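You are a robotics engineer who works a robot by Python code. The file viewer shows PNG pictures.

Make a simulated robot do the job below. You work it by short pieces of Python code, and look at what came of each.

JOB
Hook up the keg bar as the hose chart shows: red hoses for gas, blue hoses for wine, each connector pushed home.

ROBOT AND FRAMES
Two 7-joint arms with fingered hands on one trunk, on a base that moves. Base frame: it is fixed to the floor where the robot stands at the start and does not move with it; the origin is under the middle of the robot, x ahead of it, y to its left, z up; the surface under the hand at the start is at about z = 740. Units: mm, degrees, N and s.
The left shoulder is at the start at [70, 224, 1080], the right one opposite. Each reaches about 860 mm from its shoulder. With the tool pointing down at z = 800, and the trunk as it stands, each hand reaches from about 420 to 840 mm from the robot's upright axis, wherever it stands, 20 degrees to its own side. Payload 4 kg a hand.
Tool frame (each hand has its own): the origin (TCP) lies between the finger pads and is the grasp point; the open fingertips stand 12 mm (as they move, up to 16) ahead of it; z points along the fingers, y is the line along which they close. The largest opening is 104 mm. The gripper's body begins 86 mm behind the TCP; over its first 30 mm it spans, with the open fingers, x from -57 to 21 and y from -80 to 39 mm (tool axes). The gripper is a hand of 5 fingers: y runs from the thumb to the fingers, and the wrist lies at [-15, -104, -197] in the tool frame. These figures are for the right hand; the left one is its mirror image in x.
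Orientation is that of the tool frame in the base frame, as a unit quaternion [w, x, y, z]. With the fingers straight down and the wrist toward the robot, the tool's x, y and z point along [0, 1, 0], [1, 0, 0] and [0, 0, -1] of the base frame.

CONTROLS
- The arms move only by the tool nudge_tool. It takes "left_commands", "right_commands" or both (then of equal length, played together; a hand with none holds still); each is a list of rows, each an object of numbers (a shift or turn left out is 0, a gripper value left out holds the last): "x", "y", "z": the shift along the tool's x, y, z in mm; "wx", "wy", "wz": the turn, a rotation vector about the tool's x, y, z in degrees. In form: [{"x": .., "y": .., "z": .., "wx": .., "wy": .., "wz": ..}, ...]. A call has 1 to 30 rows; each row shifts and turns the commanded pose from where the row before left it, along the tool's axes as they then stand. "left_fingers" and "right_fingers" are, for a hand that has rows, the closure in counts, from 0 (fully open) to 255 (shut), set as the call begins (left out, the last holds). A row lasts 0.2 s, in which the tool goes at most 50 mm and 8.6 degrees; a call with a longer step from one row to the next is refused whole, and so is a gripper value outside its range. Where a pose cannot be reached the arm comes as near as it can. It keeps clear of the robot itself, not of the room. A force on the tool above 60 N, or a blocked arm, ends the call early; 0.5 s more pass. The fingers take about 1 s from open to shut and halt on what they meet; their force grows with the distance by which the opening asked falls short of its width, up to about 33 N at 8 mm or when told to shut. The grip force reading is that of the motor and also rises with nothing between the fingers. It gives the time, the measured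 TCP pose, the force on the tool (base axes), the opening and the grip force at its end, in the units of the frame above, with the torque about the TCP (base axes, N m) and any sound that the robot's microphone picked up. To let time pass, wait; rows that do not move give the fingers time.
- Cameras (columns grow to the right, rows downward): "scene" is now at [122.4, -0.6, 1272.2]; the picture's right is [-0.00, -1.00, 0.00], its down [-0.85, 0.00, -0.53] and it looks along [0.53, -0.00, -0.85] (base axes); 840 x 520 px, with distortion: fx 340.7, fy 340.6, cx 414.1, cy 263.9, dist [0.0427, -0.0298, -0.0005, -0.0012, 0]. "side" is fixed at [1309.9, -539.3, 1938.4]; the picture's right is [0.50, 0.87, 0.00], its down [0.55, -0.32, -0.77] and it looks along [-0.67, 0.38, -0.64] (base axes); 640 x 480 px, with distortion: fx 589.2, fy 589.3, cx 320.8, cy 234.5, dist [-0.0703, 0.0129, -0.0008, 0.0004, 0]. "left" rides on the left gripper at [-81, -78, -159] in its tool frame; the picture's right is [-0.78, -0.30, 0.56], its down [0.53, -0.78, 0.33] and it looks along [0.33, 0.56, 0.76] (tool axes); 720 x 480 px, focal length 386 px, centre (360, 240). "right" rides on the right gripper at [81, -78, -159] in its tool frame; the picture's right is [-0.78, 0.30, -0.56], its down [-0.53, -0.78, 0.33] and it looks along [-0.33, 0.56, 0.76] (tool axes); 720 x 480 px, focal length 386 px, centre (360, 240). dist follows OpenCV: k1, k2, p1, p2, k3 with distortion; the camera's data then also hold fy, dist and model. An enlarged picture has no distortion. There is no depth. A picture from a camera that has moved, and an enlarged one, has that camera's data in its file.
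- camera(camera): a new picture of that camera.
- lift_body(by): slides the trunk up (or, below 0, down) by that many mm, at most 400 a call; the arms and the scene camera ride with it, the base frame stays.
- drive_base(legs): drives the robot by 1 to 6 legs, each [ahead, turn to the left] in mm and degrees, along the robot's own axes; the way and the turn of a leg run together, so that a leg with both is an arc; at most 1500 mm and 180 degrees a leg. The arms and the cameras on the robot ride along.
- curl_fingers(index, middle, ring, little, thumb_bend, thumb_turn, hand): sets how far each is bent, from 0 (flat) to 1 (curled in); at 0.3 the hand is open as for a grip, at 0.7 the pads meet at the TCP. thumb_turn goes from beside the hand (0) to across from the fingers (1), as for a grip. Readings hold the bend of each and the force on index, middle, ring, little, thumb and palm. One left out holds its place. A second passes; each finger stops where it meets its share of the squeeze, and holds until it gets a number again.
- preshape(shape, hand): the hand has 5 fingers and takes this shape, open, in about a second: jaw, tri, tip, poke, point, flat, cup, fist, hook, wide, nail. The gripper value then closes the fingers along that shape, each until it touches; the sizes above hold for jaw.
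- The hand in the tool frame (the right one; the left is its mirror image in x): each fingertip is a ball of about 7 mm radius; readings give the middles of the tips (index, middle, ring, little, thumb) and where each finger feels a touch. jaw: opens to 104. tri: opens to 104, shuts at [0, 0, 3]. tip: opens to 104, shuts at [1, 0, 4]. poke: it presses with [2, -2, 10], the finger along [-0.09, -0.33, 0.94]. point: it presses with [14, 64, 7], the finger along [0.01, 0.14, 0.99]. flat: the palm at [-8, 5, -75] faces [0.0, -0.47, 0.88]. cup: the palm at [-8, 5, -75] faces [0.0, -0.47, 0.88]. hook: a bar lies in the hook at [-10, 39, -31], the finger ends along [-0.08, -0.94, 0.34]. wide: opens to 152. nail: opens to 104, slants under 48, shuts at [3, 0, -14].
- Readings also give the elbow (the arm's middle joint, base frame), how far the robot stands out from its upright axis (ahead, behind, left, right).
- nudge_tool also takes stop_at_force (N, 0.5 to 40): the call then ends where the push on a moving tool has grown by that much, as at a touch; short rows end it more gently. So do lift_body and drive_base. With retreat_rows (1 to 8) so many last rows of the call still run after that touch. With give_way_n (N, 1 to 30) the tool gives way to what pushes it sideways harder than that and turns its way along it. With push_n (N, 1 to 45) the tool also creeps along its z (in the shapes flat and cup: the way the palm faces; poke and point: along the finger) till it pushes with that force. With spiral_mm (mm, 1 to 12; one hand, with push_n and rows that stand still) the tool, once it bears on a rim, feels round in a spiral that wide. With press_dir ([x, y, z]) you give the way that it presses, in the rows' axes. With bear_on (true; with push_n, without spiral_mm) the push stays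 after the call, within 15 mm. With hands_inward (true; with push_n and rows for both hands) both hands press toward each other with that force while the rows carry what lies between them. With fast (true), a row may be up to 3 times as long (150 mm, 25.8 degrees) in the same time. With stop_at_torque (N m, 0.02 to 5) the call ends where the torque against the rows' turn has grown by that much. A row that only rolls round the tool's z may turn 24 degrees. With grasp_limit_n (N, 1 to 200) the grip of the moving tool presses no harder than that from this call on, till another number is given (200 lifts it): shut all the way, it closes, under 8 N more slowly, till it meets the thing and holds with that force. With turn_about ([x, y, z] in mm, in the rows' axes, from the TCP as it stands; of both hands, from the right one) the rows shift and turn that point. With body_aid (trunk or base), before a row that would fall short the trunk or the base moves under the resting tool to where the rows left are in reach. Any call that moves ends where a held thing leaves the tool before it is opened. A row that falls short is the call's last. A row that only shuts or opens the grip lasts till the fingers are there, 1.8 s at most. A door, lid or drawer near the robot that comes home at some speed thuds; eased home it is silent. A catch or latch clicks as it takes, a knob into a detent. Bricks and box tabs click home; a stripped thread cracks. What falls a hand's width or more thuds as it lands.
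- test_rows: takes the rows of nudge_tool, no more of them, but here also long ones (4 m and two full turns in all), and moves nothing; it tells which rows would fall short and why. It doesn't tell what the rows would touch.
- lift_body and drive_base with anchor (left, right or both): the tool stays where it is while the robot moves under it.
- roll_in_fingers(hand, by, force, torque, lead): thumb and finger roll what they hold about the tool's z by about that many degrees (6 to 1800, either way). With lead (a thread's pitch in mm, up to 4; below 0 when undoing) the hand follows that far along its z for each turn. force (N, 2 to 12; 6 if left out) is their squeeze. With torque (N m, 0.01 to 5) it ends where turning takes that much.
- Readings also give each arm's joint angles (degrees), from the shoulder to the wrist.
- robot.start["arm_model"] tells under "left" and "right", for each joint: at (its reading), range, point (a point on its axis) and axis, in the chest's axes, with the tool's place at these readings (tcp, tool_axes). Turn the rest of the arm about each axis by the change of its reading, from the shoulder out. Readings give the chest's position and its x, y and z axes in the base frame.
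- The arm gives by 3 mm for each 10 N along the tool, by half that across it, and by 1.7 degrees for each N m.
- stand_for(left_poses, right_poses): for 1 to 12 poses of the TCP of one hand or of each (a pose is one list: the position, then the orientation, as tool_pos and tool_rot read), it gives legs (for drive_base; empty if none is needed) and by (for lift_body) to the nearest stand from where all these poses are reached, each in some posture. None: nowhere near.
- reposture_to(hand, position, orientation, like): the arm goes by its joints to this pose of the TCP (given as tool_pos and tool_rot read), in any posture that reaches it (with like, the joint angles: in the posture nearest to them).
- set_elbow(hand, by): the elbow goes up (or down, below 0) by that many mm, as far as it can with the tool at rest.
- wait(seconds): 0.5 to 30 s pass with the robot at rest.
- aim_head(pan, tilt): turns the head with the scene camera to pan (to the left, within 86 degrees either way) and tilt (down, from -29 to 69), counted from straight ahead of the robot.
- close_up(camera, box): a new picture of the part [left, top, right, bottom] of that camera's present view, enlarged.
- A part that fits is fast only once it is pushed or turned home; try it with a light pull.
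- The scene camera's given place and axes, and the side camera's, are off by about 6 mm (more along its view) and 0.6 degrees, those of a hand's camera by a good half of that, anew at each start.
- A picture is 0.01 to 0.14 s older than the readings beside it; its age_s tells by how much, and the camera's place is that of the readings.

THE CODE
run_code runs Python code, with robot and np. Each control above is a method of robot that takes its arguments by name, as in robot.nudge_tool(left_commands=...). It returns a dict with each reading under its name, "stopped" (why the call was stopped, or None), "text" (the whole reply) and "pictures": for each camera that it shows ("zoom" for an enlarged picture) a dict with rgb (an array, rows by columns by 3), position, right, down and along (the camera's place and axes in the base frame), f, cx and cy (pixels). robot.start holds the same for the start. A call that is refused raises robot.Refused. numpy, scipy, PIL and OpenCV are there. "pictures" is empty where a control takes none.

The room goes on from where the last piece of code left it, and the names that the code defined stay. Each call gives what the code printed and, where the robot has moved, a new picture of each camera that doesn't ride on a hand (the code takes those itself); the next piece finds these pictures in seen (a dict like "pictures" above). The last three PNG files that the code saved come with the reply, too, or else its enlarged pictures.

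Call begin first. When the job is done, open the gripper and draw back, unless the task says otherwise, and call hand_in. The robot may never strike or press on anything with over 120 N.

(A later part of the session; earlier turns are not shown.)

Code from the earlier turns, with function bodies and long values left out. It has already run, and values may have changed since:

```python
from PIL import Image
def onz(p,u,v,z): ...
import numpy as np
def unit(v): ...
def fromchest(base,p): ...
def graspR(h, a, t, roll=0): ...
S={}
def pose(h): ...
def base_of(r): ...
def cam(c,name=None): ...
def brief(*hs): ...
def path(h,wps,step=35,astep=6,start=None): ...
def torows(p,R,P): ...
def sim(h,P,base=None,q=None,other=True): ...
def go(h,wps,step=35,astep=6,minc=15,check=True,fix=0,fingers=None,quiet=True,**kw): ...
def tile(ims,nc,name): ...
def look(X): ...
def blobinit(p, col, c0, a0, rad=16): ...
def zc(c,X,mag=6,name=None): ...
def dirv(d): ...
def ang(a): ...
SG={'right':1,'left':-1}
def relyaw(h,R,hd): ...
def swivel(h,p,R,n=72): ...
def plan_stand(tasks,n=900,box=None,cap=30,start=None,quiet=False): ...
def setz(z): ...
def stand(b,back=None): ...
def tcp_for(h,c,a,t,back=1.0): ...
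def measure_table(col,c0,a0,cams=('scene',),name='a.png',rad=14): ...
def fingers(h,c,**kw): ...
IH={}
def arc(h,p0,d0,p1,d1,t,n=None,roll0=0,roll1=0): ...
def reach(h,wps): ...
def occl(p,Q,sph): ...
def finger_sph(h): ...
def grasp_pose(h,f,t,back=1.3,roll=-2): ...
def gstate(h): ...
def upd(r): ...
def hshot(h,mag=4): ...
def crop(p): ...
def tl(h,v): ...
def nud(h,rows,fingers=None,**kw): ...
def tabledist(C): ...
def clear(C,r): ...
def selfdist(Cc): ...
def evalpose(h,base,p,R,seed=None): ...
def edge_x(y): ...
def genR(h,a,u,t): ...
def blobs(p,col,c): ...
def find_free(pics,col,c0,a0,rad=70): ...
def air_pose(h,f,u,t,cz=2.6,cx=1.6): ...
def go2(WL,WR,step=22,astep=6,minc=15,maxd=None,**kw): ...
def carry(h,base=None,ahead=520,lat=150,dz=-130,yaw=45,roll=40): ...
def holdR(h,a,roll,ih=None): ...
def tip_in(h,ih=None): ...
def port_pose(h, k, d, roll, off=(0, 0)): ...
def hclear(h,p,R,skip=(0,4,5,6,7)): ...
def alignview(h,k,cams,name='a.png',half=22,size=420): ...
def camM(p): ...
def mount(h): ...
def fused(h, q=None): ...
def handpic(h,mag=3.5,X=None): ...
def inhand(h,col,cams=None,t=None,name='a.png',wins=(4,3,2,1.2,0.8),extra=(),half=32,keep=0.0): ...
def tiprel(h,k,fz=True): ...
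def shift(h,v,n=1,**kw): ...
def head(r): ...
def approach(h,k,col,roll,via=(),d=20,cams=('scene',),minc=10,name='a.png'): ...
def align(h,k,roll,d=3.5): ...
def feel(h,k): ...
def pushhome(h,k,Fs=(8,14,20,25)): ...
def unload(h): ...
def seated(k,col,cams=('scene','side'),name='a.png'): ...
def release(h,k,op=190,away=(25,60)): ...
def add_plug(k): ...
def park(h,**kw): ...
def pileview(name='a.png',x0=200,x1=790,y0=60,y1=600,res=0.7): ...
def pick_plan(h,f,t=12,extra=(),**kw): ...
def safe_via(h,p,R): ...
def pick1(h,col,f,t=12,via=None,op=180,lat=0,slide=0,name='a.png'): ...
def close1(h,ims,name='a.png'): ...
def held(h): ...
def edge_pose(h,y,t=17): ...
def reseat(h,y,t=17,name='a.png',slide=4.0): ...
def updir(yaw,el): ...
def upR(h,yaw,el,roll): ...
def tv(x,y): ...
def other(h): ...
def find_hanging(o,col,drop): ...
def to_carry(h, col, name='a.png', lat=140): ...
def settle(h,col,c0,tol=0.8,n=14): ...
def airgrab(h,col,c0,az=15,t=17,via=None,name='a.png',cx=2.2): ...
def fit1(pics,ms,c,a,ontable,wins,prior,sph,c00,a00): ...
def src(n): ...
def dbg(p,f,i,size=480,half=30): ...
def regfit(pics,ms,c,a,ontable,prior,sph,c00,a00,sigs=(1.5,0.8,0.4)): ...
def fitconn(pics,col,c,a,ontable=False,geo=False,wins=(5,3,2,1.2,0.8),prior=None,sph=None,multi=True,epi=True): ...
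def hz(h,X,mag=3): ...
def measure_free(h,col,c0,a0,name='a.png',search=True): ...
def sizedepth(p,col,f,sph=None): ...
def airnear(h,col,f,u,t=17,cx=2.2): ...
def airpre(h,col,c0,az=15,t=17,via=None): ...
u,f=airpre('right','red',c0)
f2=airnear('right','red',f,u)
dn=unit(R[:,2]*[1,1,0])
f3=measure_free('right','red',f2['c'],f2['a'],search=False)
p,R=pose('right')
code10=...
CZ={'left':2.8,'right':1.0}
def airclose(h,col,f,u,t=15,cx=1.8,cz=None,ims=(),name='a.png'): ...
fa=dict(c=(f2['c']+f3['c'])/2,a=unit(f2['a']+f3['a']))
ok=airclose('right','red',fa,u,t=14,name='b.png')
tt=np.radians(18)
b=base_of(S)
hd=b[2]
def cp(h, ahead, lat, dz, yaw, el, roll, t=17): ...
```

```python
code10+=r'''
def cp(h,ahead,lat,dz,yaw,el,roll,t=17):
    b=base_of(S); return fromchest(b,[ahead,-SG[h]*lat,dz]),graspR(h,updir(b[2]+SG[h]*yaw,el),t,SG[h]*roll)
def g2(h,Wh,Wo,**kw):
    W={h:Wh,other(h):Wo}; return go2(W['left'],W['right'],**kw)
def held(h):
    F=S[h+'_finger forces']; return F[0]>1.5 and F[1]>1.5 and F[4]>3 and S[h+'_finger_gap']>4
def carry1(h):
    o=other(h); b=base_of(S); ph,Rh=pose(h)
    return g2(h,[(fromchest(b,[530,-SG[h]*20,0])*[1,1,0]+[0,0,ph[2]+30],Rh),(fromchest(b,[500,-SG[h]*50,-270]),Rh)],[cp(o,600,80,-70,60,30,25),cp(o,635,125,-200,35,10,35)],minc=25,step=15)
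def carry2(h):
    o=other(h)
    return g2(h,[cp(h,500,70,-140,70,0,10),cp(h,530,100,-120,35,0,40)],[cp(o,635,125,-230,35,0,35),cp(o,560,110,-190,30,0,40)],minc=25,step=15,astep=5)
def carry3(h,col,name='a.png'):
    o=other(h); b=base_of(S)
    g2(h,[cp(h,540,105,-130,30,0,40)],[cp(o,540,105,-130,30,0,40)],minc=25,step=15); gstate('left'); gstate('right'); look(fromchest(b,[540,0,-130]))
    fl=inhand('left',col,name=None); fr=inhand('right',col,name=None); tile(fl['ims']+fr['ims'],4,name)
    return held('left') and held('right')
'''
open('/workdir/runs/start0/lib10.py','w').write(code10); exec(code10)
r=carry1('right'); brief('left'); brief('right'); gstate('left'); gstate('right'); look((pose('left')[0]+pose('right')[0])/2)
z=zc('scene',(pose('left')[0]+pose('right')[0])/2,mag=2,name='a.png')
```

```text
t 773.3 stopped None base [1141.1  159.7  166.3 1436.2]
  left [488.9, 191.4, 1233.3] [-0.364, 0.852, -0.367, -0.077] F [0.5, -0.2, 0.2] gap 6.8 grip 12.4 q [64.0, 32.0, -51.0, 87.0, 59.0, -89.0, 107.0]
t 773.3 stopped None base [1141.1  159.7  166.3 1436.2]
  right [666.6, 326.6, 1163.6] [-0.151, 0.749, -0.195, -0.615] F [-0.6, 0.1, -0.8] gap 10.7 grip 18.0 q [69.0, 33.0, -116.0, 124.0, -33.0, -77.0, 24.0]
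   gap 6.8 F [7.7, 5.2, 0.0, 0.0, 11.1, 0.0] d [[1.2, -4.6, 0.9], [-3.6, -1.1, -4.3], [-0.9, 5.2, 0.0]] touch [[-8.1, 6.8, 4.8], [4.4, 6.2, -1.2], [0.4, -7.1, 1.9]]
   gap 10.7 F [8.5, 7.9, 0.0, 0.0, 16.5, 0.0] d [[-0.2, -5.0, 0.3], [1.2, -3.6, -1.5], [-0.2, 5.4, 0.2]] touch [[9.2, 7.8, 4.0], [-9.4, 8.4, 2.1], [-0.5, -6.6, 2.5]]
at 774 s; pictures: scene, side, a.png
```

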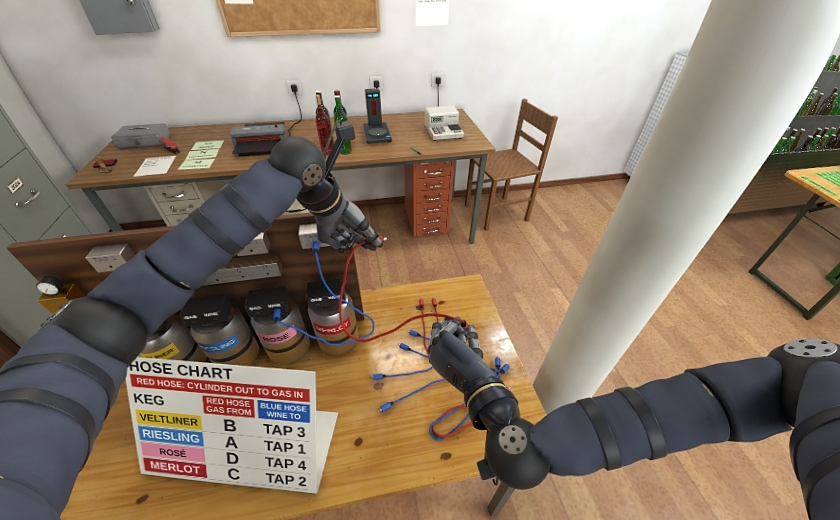

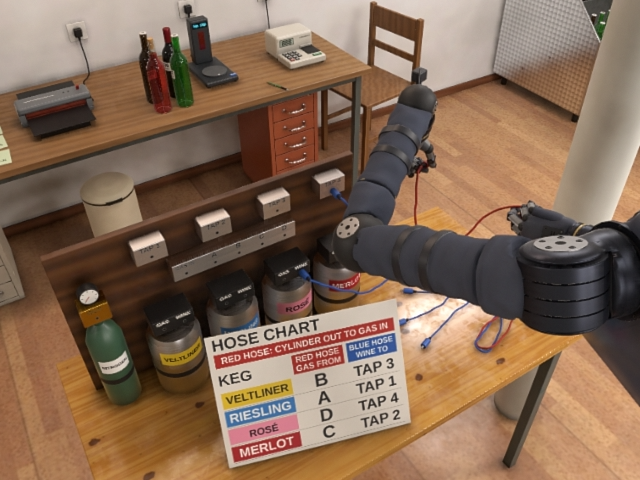

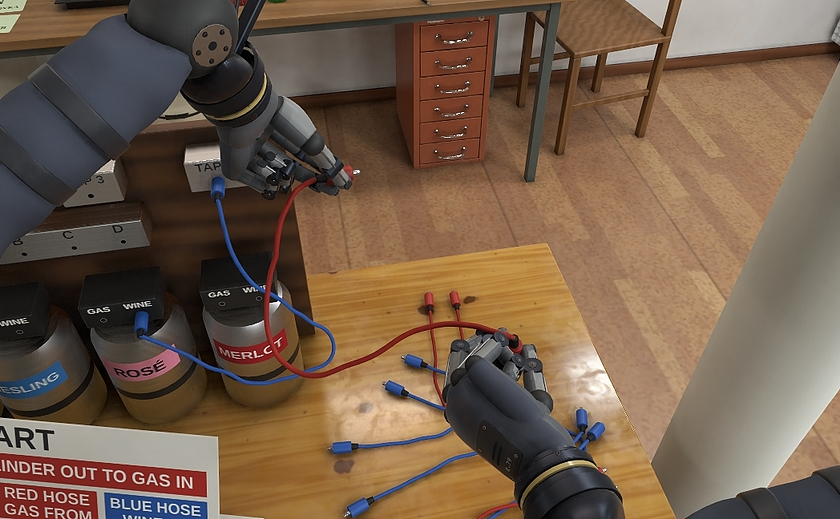

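```python
r=carry2('right'); brief('left'); brief('right'); gstate('left'); gstate('right'); look((pose('left')[0]+pose('right')[0])/2)
z=zc('scene',(pose('left')[0]+pose('right')[0])/2,mag=2,name='a.png')
```

```text
{'err': 0.0, 'jm': 28, 'q': array([ 82.,  40., -76.,  98.,  81., -87., 127.]), 'bar': (148, 8), 'chart': (237, 12), 'pillar': (451, 24), 'plugs': (156, 9), 'table': (443, 5)} {'err': 126.2, 'jm': 3, 'q': array([  36.,  -20.,    4.,  109.,  -11., -112.,   63.]), 'bar': (375, 6), 'chart': (281, 8), 'pillar': (215, 14), 'plugs': (378, 8), 'table': (363, 24)} 154.51198504187434 253.67301787931643
Traceback (most recent call last):
  File "code134", line 1, in <module>
    r=carry2('right'); brief('left'); brief('right'); gstate('left'); gstate('right'); look((pose('left')[0]+pose('right')[0])/2)
Exception: path not clear
at 774 s; pictures: none, as the robot has not moved
```

```python
print(src('sim')[1])
for W in ([cp('right',500,70,-140,70,0,10)],[cp('right',520,90,-160,70,0,0)],[cp('right',520,90,-220,70,-30,0),cp('right',520,90,-140,70,0,10)],[cp('right',520,90,-220,70,-30,0),cp('right',520,90,-140,70,0,10),cp('right',530,100,-120,35,0,40)],[cp('right',520,90,-200,70,-10,10),cp('right',530,100,-120,35,0,40)]):
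    s=sim('right',path('right',W,15,5),other=False); print(s['err'],s['jm'],s['q'])
```

```text
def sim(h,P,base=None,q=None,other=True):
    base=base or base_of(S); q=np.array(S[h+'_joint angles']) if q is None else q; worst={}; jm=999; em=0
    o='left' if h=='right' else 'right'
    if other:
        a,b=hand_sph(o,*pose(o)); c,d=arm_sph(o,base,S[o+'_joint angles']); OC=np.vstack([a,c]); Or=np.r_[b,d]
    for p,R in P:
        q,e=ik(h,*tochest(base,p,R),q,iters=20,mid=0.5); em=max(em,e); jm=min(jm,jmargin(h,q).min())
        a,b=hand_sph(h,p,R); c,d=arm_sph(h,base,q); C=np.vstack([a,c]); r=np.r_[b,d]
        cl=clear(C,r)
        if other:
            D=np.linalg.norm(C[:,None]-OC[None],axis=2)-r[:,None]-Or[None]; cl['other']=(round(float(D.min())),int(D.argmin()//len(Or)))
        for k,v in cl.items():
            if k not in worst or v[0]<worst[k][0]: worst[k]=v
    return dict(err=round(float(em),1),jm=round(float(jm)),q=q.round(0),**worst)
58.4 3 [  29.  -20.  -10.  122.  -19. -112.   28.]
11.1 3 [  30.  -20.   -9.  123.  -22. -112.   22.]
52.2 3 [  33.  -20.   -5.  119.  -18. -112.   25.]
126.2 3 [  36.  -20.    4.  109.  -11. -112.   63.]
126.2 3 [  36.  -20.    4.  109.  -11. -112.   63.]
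at 774 s; pictures: none, as the robot has not moved
```

```python
def trows(h,W,step=15,astep=5):
    P=path(h,W,40,8); rows=torows(*pose(h),P)
    if len(rows)>30: print('many',len(rows)); P=path(h,W,100,20); rows=torows(*pose(h),P)
    r=robot.test_rows(**{h+'_commands':rows}); return r['text']
for W in ([cp('right',500,70,-140,70,0,10),cp('right',530,100,-120,35,0,40)],[cp('right',540,110,-200,70,0,20),cp('right',540,100,-120,35,0,40)],[cp('right',560,110,-240,70,0,0),cp('right',540,100,-120,35,0,40)],[cp('right',560,110,-220,60,-10,30),cp('right',540,100,-120,35,0,40)],[cp('right',540,100,-120,35,0,40)]):
    s=sim('right',path('right',W,15,5),other=False); print(s['err'],s['jm'],s['q'],trows('right',W))
print(src('ik')[1])
```

```text
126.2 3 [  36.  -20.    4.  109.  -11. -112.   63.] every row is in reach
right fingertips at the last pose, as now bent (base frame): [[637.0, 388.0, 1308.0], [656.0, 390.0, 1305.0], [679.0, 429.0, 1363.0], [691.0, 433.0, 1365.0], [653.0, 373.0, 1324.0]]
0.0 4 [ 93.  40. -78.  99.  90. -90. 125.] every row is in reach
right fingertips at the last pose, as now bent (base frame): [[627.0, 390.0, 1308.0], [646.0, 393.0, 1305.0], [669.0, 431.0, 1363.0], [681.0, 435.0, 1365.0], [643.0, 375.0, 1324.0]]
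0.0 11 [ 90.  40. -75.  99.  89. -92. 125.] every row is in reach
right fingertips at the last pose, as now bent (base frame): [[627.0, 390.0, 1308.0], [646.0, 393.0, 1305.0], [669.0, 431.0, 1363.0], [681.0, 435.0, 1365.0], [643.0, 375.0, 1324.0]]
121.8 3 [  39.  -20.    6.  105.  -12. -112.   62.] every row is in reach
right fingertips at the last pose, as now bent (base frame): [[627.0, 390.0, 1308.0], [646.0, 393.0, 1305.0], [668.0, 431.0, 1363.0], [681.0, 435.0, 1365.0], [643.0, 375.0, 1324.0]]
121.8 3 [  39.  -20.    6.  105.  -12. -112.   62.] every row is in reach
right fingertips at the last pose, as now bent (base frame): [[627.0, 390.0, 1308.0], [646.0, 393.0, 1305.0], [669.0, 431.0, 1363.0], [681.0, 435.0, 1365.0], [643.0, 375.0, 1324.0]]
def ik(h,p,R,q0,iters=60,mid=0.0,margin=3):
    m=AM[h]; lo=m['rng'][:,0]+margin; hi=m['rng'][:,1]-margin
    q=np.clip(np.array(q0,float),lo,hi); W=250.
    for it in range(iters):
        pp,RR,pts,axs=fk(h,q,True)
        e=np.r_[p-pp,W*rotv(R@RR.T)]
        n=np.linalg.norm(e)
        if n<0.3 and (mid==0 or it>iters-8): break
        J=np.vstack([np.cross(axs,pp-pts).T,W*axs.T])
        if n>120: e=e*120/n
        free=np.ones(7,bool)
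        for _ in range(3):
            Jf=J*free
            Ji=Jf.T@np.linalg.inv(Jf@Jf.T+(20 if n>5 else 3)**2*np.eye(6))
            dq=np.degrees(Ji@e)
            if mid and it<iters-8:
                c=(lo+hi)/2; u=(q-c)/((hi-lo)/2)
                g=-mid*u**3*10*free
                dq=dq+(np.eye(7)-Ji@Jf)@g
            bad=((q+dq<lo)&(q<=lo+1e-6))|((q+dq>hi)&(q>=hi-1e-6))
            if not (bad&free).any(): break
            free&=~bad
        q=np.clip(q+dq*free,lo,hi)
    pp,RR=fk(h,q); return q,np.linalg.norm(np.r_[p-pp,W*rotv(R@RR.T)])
at 774 s; pictures: scene, side
```

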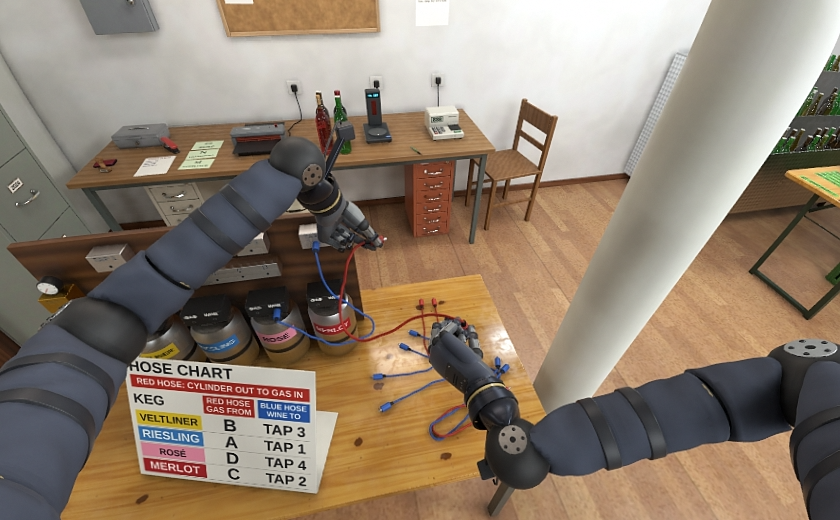

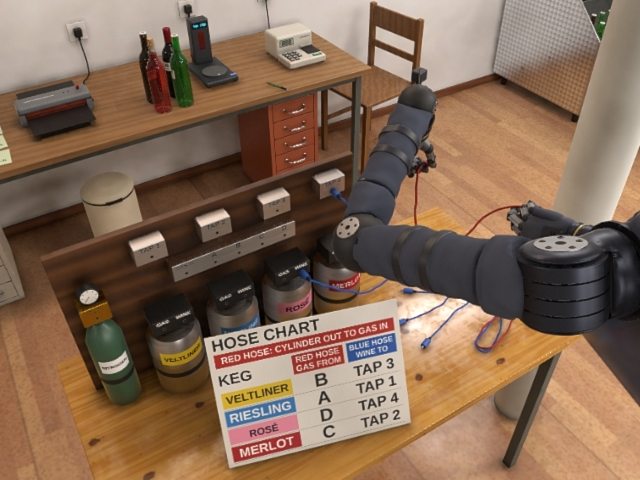

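```python
code10+=r'''
def carry2(h):
    o=other(h)
    return g2(h,[cp(h,560,110,-230,70,0,0),cp(h,540,100,-120,35,0,40)],[cp(o,630,105,-265,35,0,35),cp(o,560,110,-200,30,0,40)],minc=25,step=15,astep=5)
'''
open('/workdir/runs/start0/lib10.py','w').write(code10); exec(code10)
r=carry2('right'); brief('left'); brief('right'); gstate('left'); gstate('right'); look((pose('left')[0]+pose('right')[0])/2)
z=zc('scene',(pose('left')[0]+pose('right')[0])/2,mag=2,name='a.png')
```

```text
t 782.9 stopped None base [1140.1  160.2  166.3 1436.6]
  left [572.8, 184.2, 1236.2] [-0.368, 0.88, -0.3, -0.004] F [0.6, 0.4, 0.4] gap 6.8 grip 12.7 q [63.0, 34.0, -51.0, 99.0, 66.0, -101.0, 122.0]
t 782.9 stopped None base [1140.1  160.2  166.3 1436.6]
  right [640.6, 384.5, 1317.8] [-0.077, -0.123, 0.924, -0.355] F [0.2, -0.3, 1.0] gap 10.7 grip 17.8 q [79.0, 36.0, -59.0, 100.0, 80.0, -102.0, 124.0]
   gap 6.8 F [7.6, 4.7, 0.0, 0.0, 11.3, 0.0] d [[0.9, -2.7, -1.3], [-2.7, -0.7, -5.4], [-1.6, 5.3, 0.5]] touch [[-7.9, 7.5, 4.7], [4.8, 5.5, -2.0], [-0.3, -7.0, 2.4]]
   gap 10.7 F [8.5, 7.6, 0.0, 0.0, 16.4, 0.1] d [[-0.4, -4.4, 0.3], [2.4, -4.3, -2.5], [-0.5, 4.4, -0.1]] touch [[9.0, 8.4, 4.0], [-8.2, 7.7, 1.1], [-0.8, -7.6, 2.2]]
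at 784 s; pictures: scene, side, a.png
```

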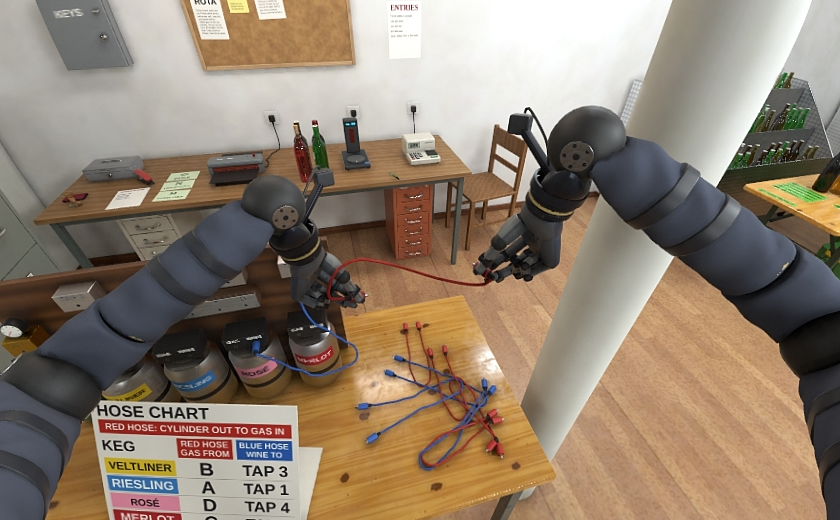

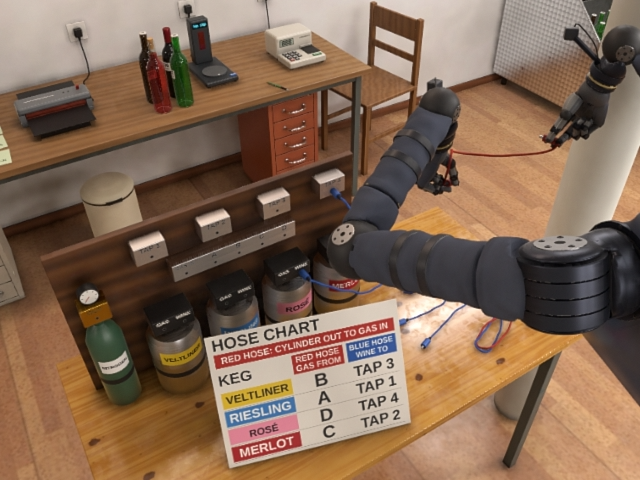

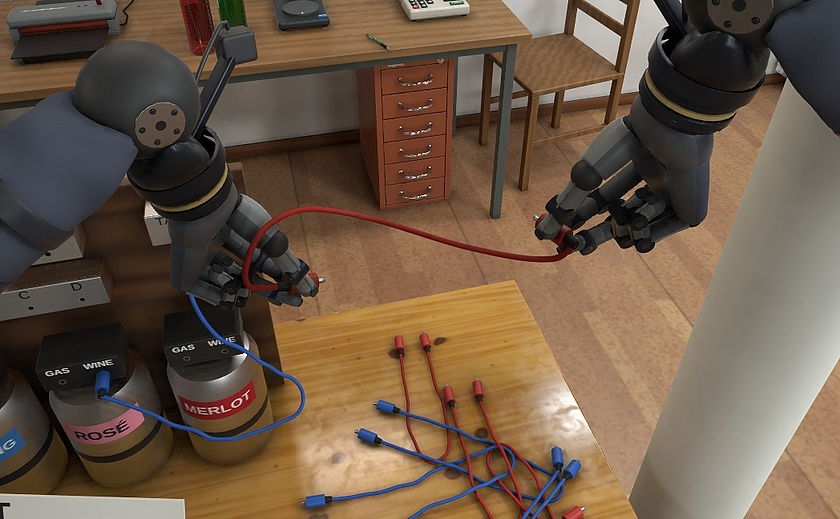

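```python
code10+=r'''
def rehang(h,col,drop=450):
    o=other(h); b=base_of(S); top=35 if col=='red' else 130
    g2(h,[cp(h,560,90,-260,40,0,25),cp(h,545,55,top-drop+70,50,0,20)],[cp(o,540,70,-60,60,20,25),(fromchest(b,[535,-SG[o]*10,top]),graspR(o,updir(b[2]+SG[o]*90,42),20,SG[o]*10))],minc=25,step=15)
    fingers(h,120); IH.pop(h,None); p,R=pose(h); sd=dirv(b[2]-SG[h]*90)
    go(h,[(p+[0,0,20]+sd*40,R),(p+[0,0,50]+sd*120,R)],step=15); upd(robot.wait(seconds=4)); gstate(o)
def hangpos(o,col,drop):
    p,R=pose(o); c0=p-R@IH[o][1]*40; c0[2]=p[2]-drop; look(c0); q=zc('scene',c0,mag=3); B=[onz(q,*v,c0[2]) for v in blobs(q,col,c0)]
    B.sort(key=lambda X:np.linalg.norm(X-c0)); print('guess',c0,'blobs',[X.round(0) for X in B[:4]]); return B[0] if B and np.linalg.norm(B[0]-c0)<90 else c0
'''
open('/workdir/runs/start0/lib10.py','w').write(code10); exec(code10)
fr=inhand('right','red')
rehang('left','red'); c0=hangpos('right','red',450)
```

```text
right c [1.99 1.05 2.27] tilt 22.3 yaw 0.9 tip [22.3   1.39 10.6 ] [46, 9] (0.17, 0.07, 0.03, [-5.4])
   gap 10.7 F [8.4, 7.6, 0.1, 0.0, 16.2, 0.1] d [[0.4, -4.7, 0.5], [1.1, -4.0, -2.2], [0.1, 4.5, 0.0]] touch [[9.8, 8.1, 4.2], [-9.5, 8.0, 1.4], [-0.2, -7.5, 2.3]]
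guess [ 630.79  327.73 1021.2 ] blobs [array([ 568.,  329., 1021.]), array([ 567.,  363., 1021.]), array([ 736.,  411., 1021.]), array([ 749.,  390., 1021.])]
at 797 s; pictures: scene, side, a.png
```

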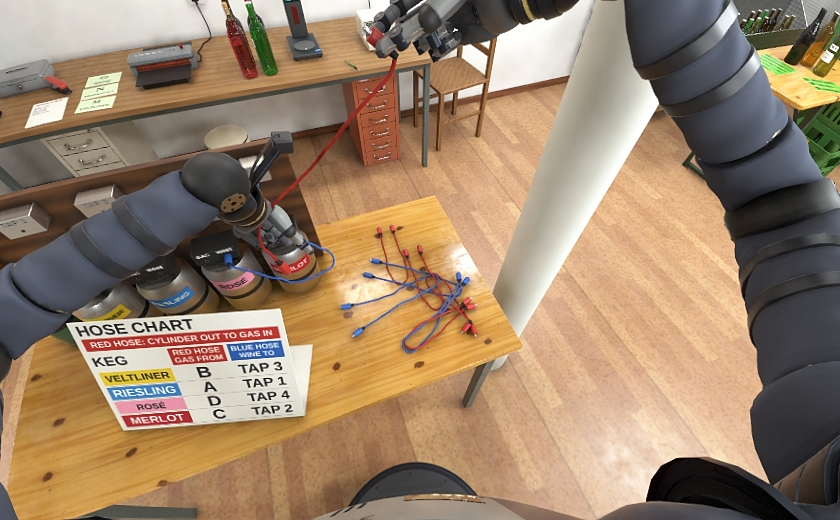

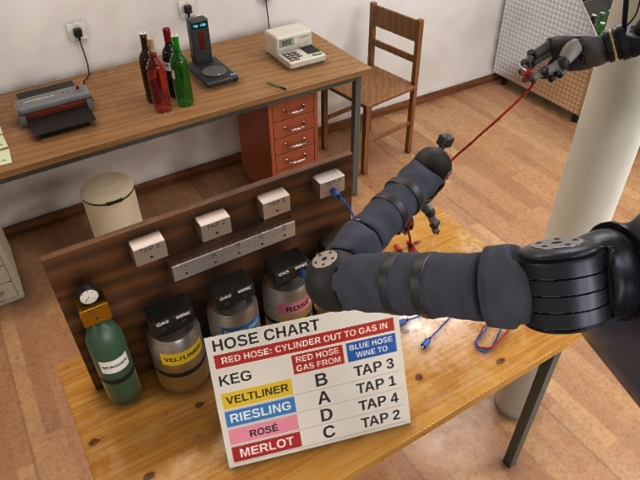

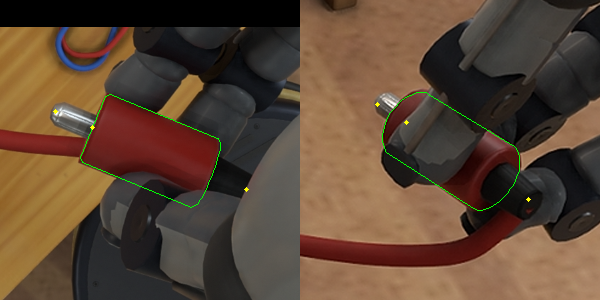

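```python
brief('left'); brief('right')
z=zc('scene',pose('left')[0]+[0,0,60],mag=4,name='a.png'); Image.fromarray(np.asarray(cam('left')['rgb'])).save('l.png'); z2=zc('side',pose('left')[0]+[0,0,40],mag=4,name='b.png')
```

```text
t 796.7 stopped None base [1140.8  159.8  166.3 1436.6]
  left [569.9, 121.5, 1140.1] [-0.22, 0.841, -0.492, -0.033] F [0.3, 0.4, 0.3] gap 56.3 grip 0.0 q [57.0, 45.0, -63.0, 108.0, 50.0, -87.0, 102.0]
t 796.7 stopped None base [1140.8  159.8  166.3 1436.6]
  right [622.8, 297.8, 1471.2] [-0.348, -0.539, 0.664, -0.385] F [0.4, 0.5, -0.1] gap 10.7 grip 18.2 q [74.0, 37.0, -44.0, 106.0, 82.0, -65.0, 83.0]
at 797 s; pictures: a.png, l.png, b.png
```

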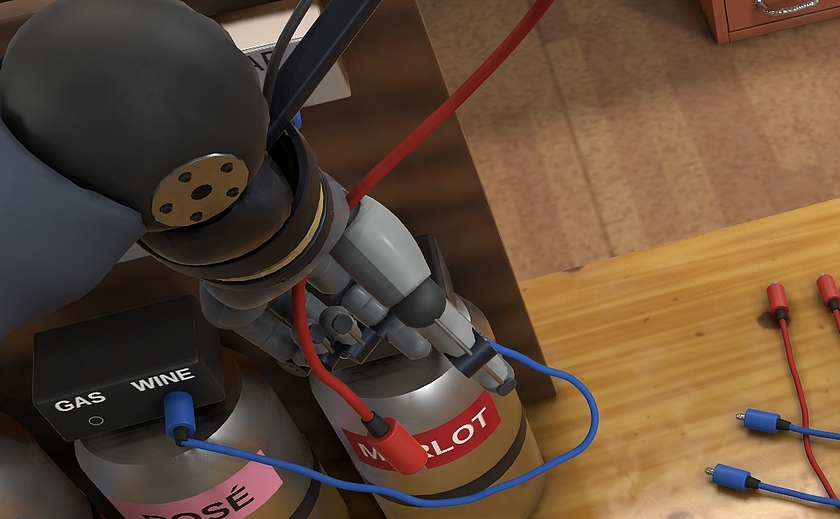

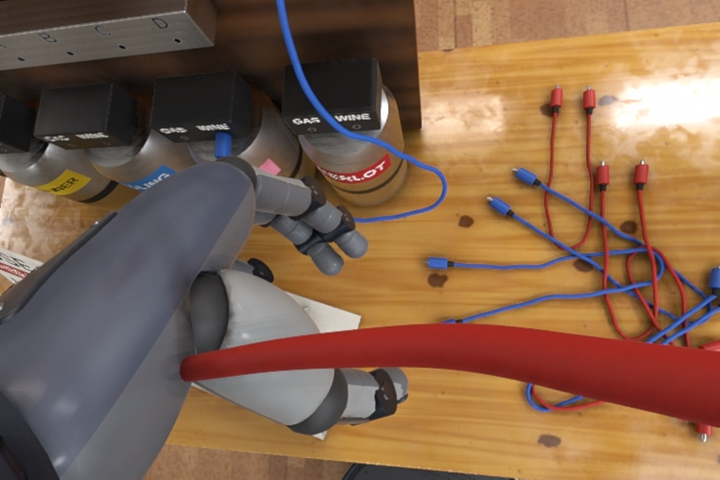

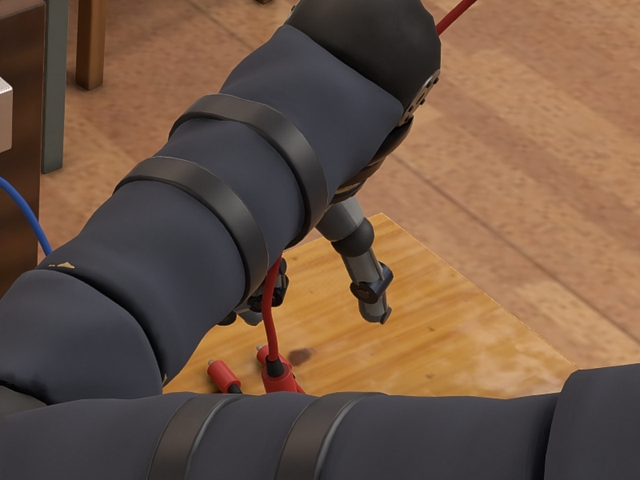

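```python
p,R=pose('left'); R2=graspR('left',dirv(hd-45),17,-15)
r=go('left',[(np.array([570,180,1090.]),R2),(np.array([570,200,960.]),R2)],step=12,stop_at_force=1.5,minc=25); brief('left'); gstate('right')
upd(robot.wait(seconds=1.5)); z=zc('scene',pose('left')[0]+[0,0,120],mag=3,name='a.png')
```

```text
STOPPED stopped in row 9 (left hand): the force on the tool changed by as much as was asked; the commanded pose now lies on the row's line, as far along as the tool got
t 801.2 stopped stopped in row 9 (left hand): the force on the tool changed by as much as was asked; the commanded pose now lies on the row's line, as far along as the tool got base [1141.   160.6  166.3 1433.7]
  left [570.0, 182.0, 1077.1] [-0.187, 0.862, -0.467, -0.063] F [0.0, 0.8, 0.3] gap 56.8 grip 0.0 q [54.0, 33.0, -70.0, 100.0, 36.0, -86.0, 113.0]
   gap 10.5 F [8.4, 8.0, 0.0, 0.0, 16.1, 0.0] d [[0.1, -4.6, -0.2], [1.7, -4.2, -1.1], [0.9, 5.3, 0.2]] touch [[9.5, 8.2, 3.5], [-8.9, 7.8, 2.5], [-0.3, -6.7, 2.3]]
at 803 s; pictures: scene, side, a.png
```

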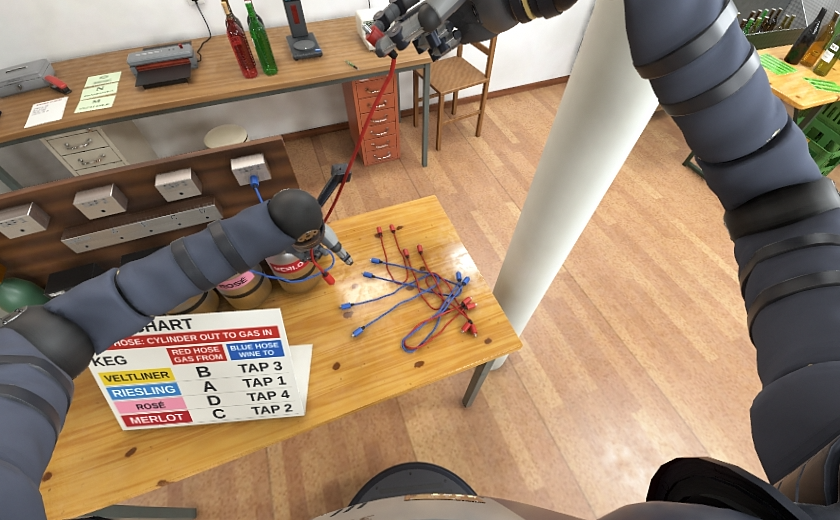

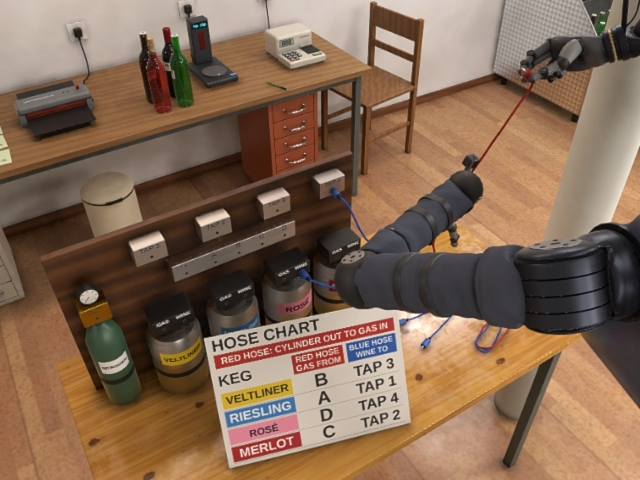

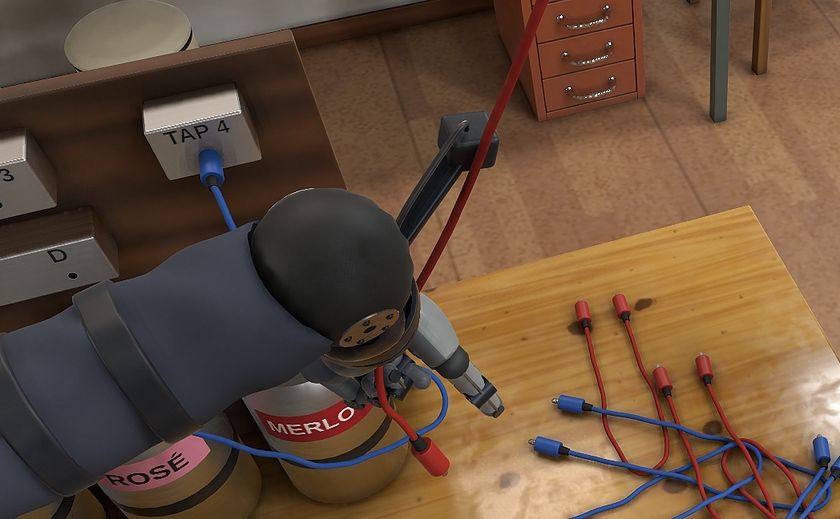

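```python
print(S['left_finger forces'],S['left_touch'])
fingers('left',235); upd(robot.wait(seconds=1.0)); brief('left'); brief('right'); print(S['left_finger forces'],S['left_touch'])
z=zc('scene',pose('left')[0]+[0,0,80],mag=4,name='a.png'); Image.fromarray(np.asarray(cam('left')['rgb'])).save('l.png')
```

```text
Traceback (most recent call last):
  File "code141", line 1, in <module>
    print(S['left_finger forces'],S['left_touch'])
                                  ~^^^^^^^^^^^^^^
KeyError: 'left_touch'
at 803 s; pictures: none, as the robot has not moved
```

```python
fingers('left',235); upd(robot.wait(seconds=1.0)); brief('left'); brief('right'); print(S['left_finger forces'],S.get('left_touch'))
z=zc('scene',pose('left')[0]+[0,0,80],mag=4,name='a.png'); Image.fromarray(np.asarray(cam('left')['rgb'])).save('l.png')
```

```text
t 806.0 stopped None base [1140.9  160.6  166.3 1433.7]
  left [568.7, 181.2, 1076.9] [-0.188, 0.862, -0.467, -0.063] F [1.0, -0.8, -0.3] gap 6.9 grip 0.0 q [54.0, 34.0, -70.0, 101.0, 36.0, -86.0, 113.0]
t 806.0 stopped None base [1140.9  160.6  166.3 1433.7]
  right [621.5, 297.8, 1470.1] [-0.348, -0.539, 0.664, -0.385] F [0.5, 0.1, -0.9] gap 9.9 grip 17.7 q [74.0, 36.0, -44.0, 106.0, 82.0, -65.0, 83.0]
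[0.0, 0.0, 0.1, 0.0, 0.0, 0.0] None
at 807 s; pictures: scene, side, a.png, l.png
```

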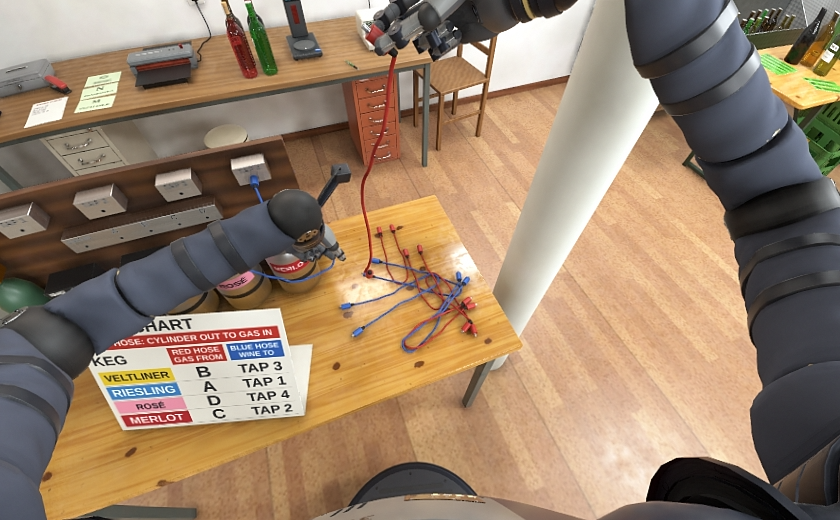

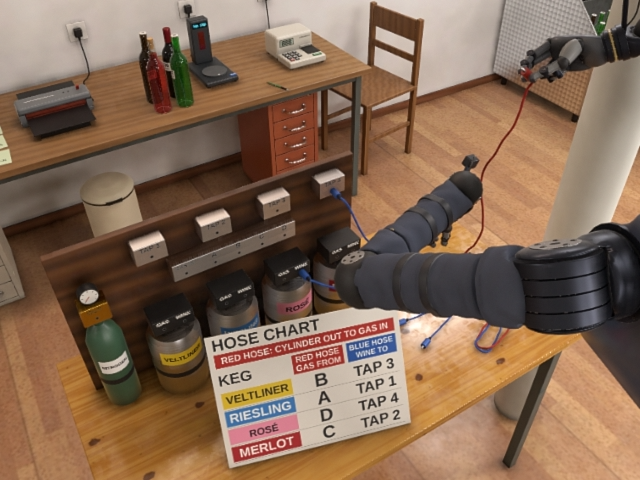

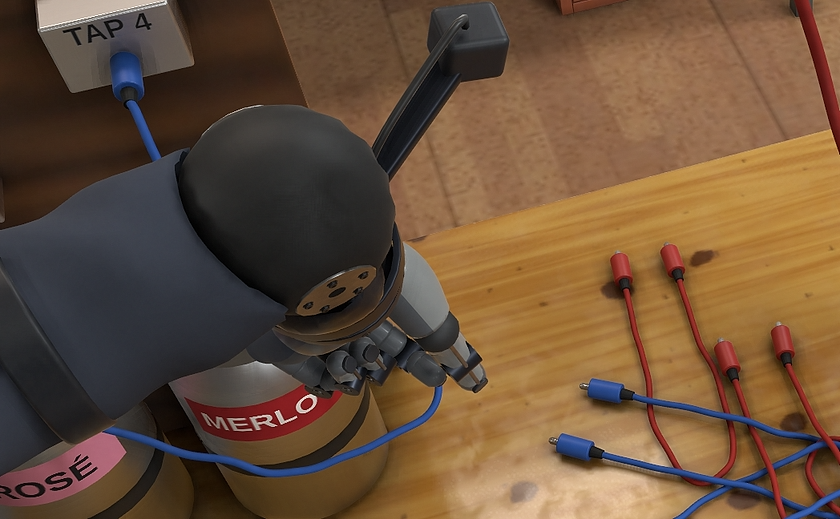

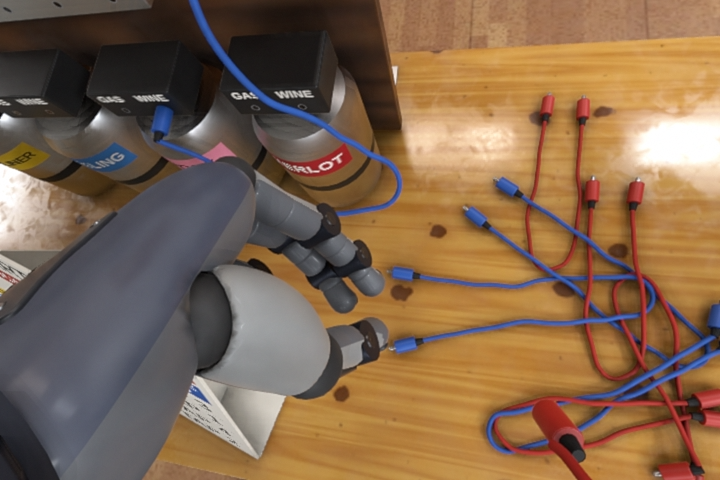

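```python
p,R=pose('left'); go('left',[(p+[10,-40,50],R)]); upd(robot.wait(seconds=6)); c0=hangpos('right','red',452)
u,f=airpre('left','red',c0); tile(f['ims'],2,'a.png'); gstate('right')
```

```text
guess [ 630.29  326.13 1018.6 ] blobs [array([ 609.,  361., 1019.]), array([ 566.,  329., 1019.]), array([ 565.,  363., 1019.]), array([ 748.,  391., 1019.])]
settled after 4
free [ 620.28  314.15 1021.48] [-0.37 -0.13 -0.92] [56, 45] (0.27, 0.139, 0.15, [0.4]) dz 6.8
   gap 9.9 F [7.1, 9.5, 0.1, 0.0, 16.5, 0.0] d [[0.0, -4.0, -1.3], [0.3, -4.0, -2.0], [-0.5, 3.5, -1.8]] touch [[10.2, 8.4, 3.2], [-9.3, 7.3, 1.5], [-0.5, -6.5, 1.5]]
at 832 s; pictures: scene, side, a.png
```

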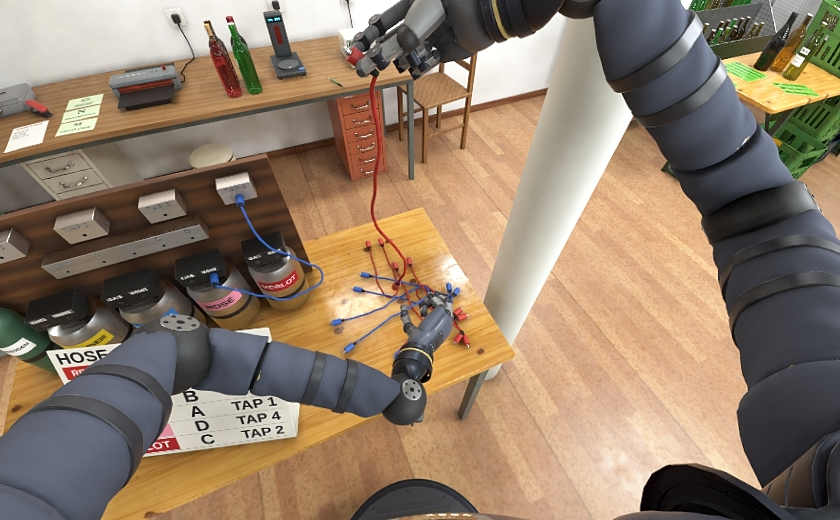

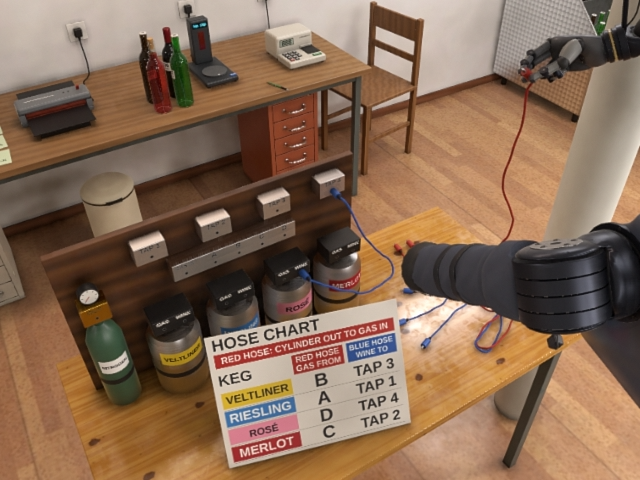

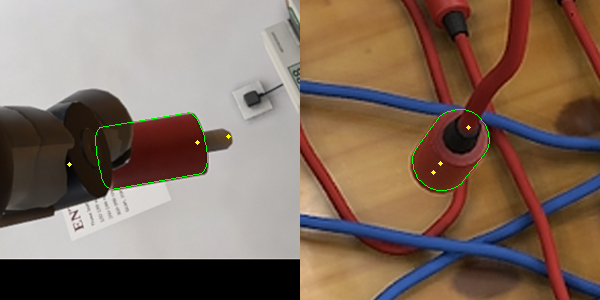

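```python
f2=airnear('left','red',f,u,t=14); tile(f2['ims'],2,'a.png')
p,R=pose('left'); print(R.T@(f2['c']-p),R.T@f2['a']); brief('left')
```

```text
settled after 2
free [ 621.56  313.71 1022.6 ] [-0.38 -0.09 -0.92] [28, 41] (0.3, 0.207, 0.22, [0.2]) dz 0
[ 1.32 -1.31 14.21] [-0.97  0.04  0.25]
t 836.4 stopped None base [1140.9  160.7  166.3 1433.4]
  left [635.4206759057334, 314.8420229256598, 1019.1650924526883] [0.7527125173838796, -0.04370545730877742, -0.6549357292685104, 0.050723660185141024] F [0.6, -0.2, 1.0] gap 40.0 grip 0.1 q [47.0, 11.0, -116.0, 79.0, -57.0, -74.0, 25.0]
at 836 s; pictures: scene, side, a.png
```

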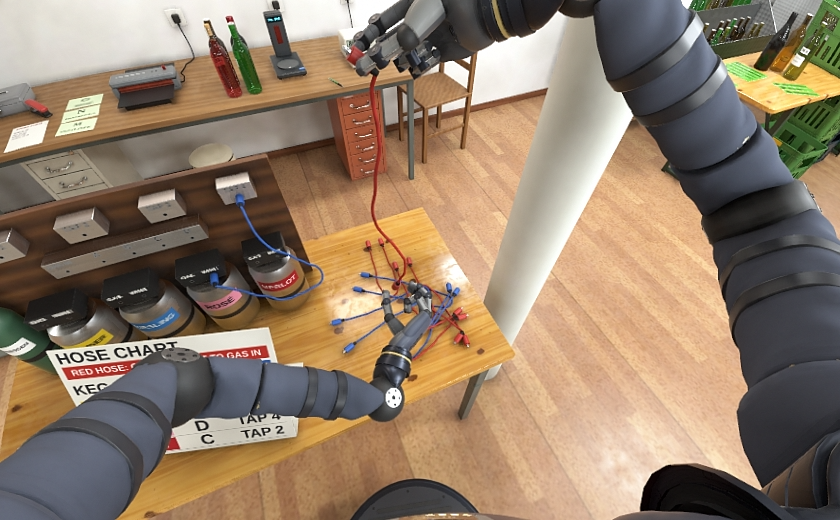

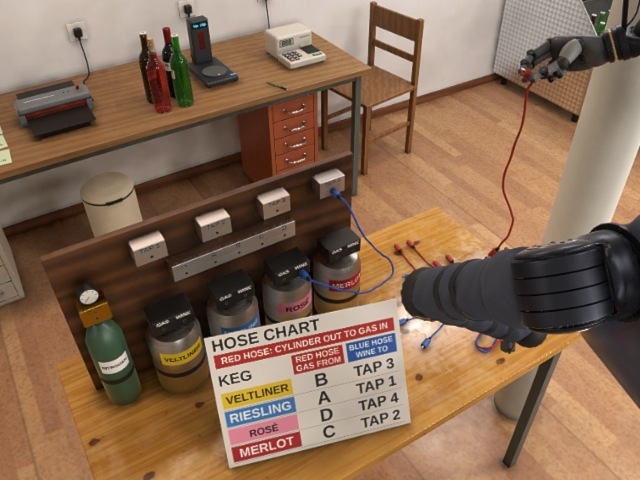

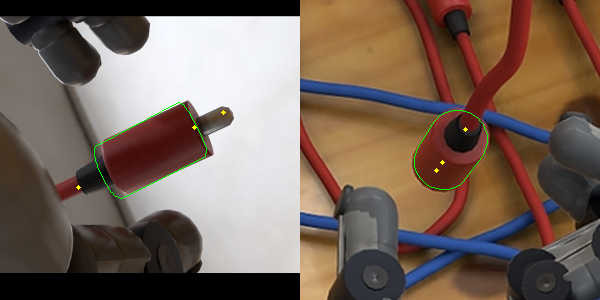

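```python
fa=dict(c=(f['c']+2*(f2['c']+f2['a']*1.0))/3,a=unit(f['a']+2*f2['a']))
ok=airclose('left','red',fa,u,t=14,name='b.png'); print(ok,S['left_fingertips'])
```

```text
pre gap 23.4
   gap 10.4 F [8.0, 7.5, 0.0, 0.0, 15.7, 0.0] d [[-0.2, -4.6, -1.3], [-0.3, -5.2, -2.0], [-1.0, 5.2, -1.0]] touch [[-8.8, 6.7, 1.5], [8.4, 7.3, 1.3], [-1.1, -6.1, 1.0]]
   gap 10.4 F [8.1, 7.5, 0.1, 0.0, 15.7, 0.0] d [[-0.7, -4.9, -1.0], [0.0, -4.6, -2.3], [-1.0, 3.6, -0.5]] touch [[-9.3, 6.4, 1.8], [8.7, 7.9, 1.0], [-1.1, -7.7, 1.5]]
True [[-8.6, 11.3, 2.8], [8.7, 12.5, 3.3], [25.8, -3.9, -66.6], [37.4, -6.1, -71.2], [-0.1, -11.3, 2.0]]
at 843 s; pictures: scene, side, b.png
```

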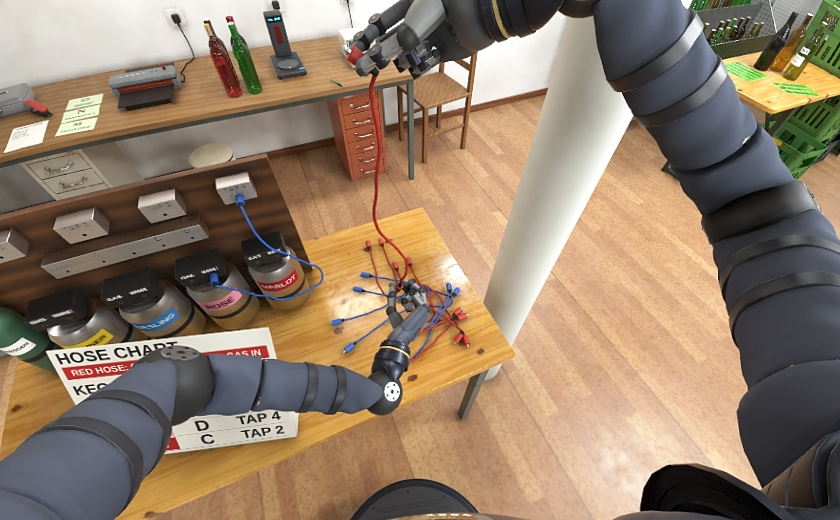

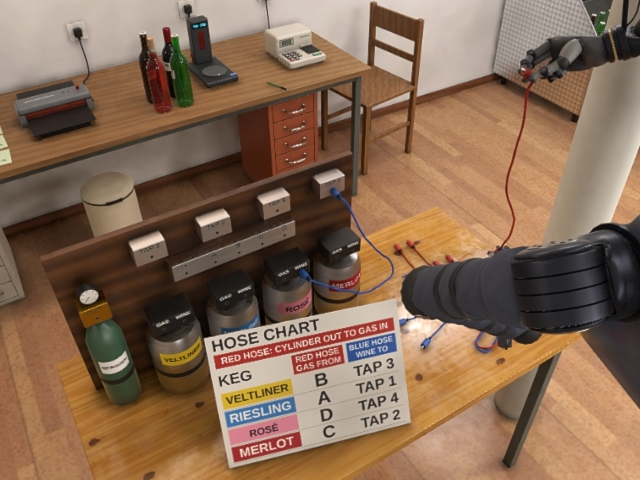

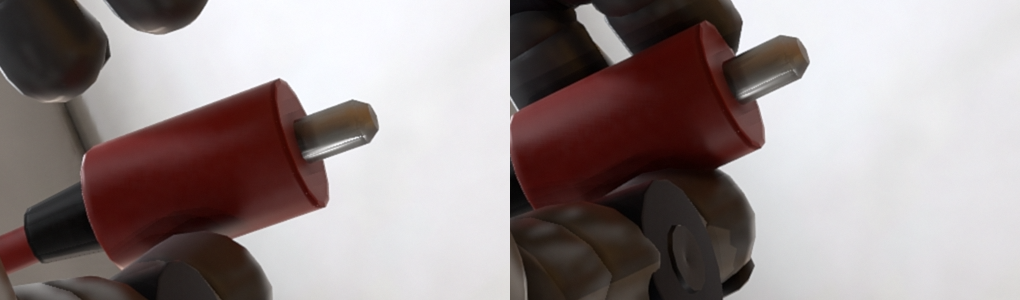

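```python
r=carry1('left'); gstate('left'); look((pose('left')[0]+pose('right')[0])/2); z=zc('scene',(pose('left')[0]+pose('right')[0])/2,mag=2,name='b.png')
```

```text
gap 10.4 F [7.7, 7.3, 0.0, 0.0, 15.3, 0.0] d [[-0.3, -3.8, -1.1], [-0.6, -5.7, -1.8], [0.2, 4.4, -0.6]] touch [[-8.9, 7.5, 1.7], [8.1, 6.8, 1.5], [0.1, -6.9, 1.4]]
at 848 s; pictures: scene, side, b.png
```

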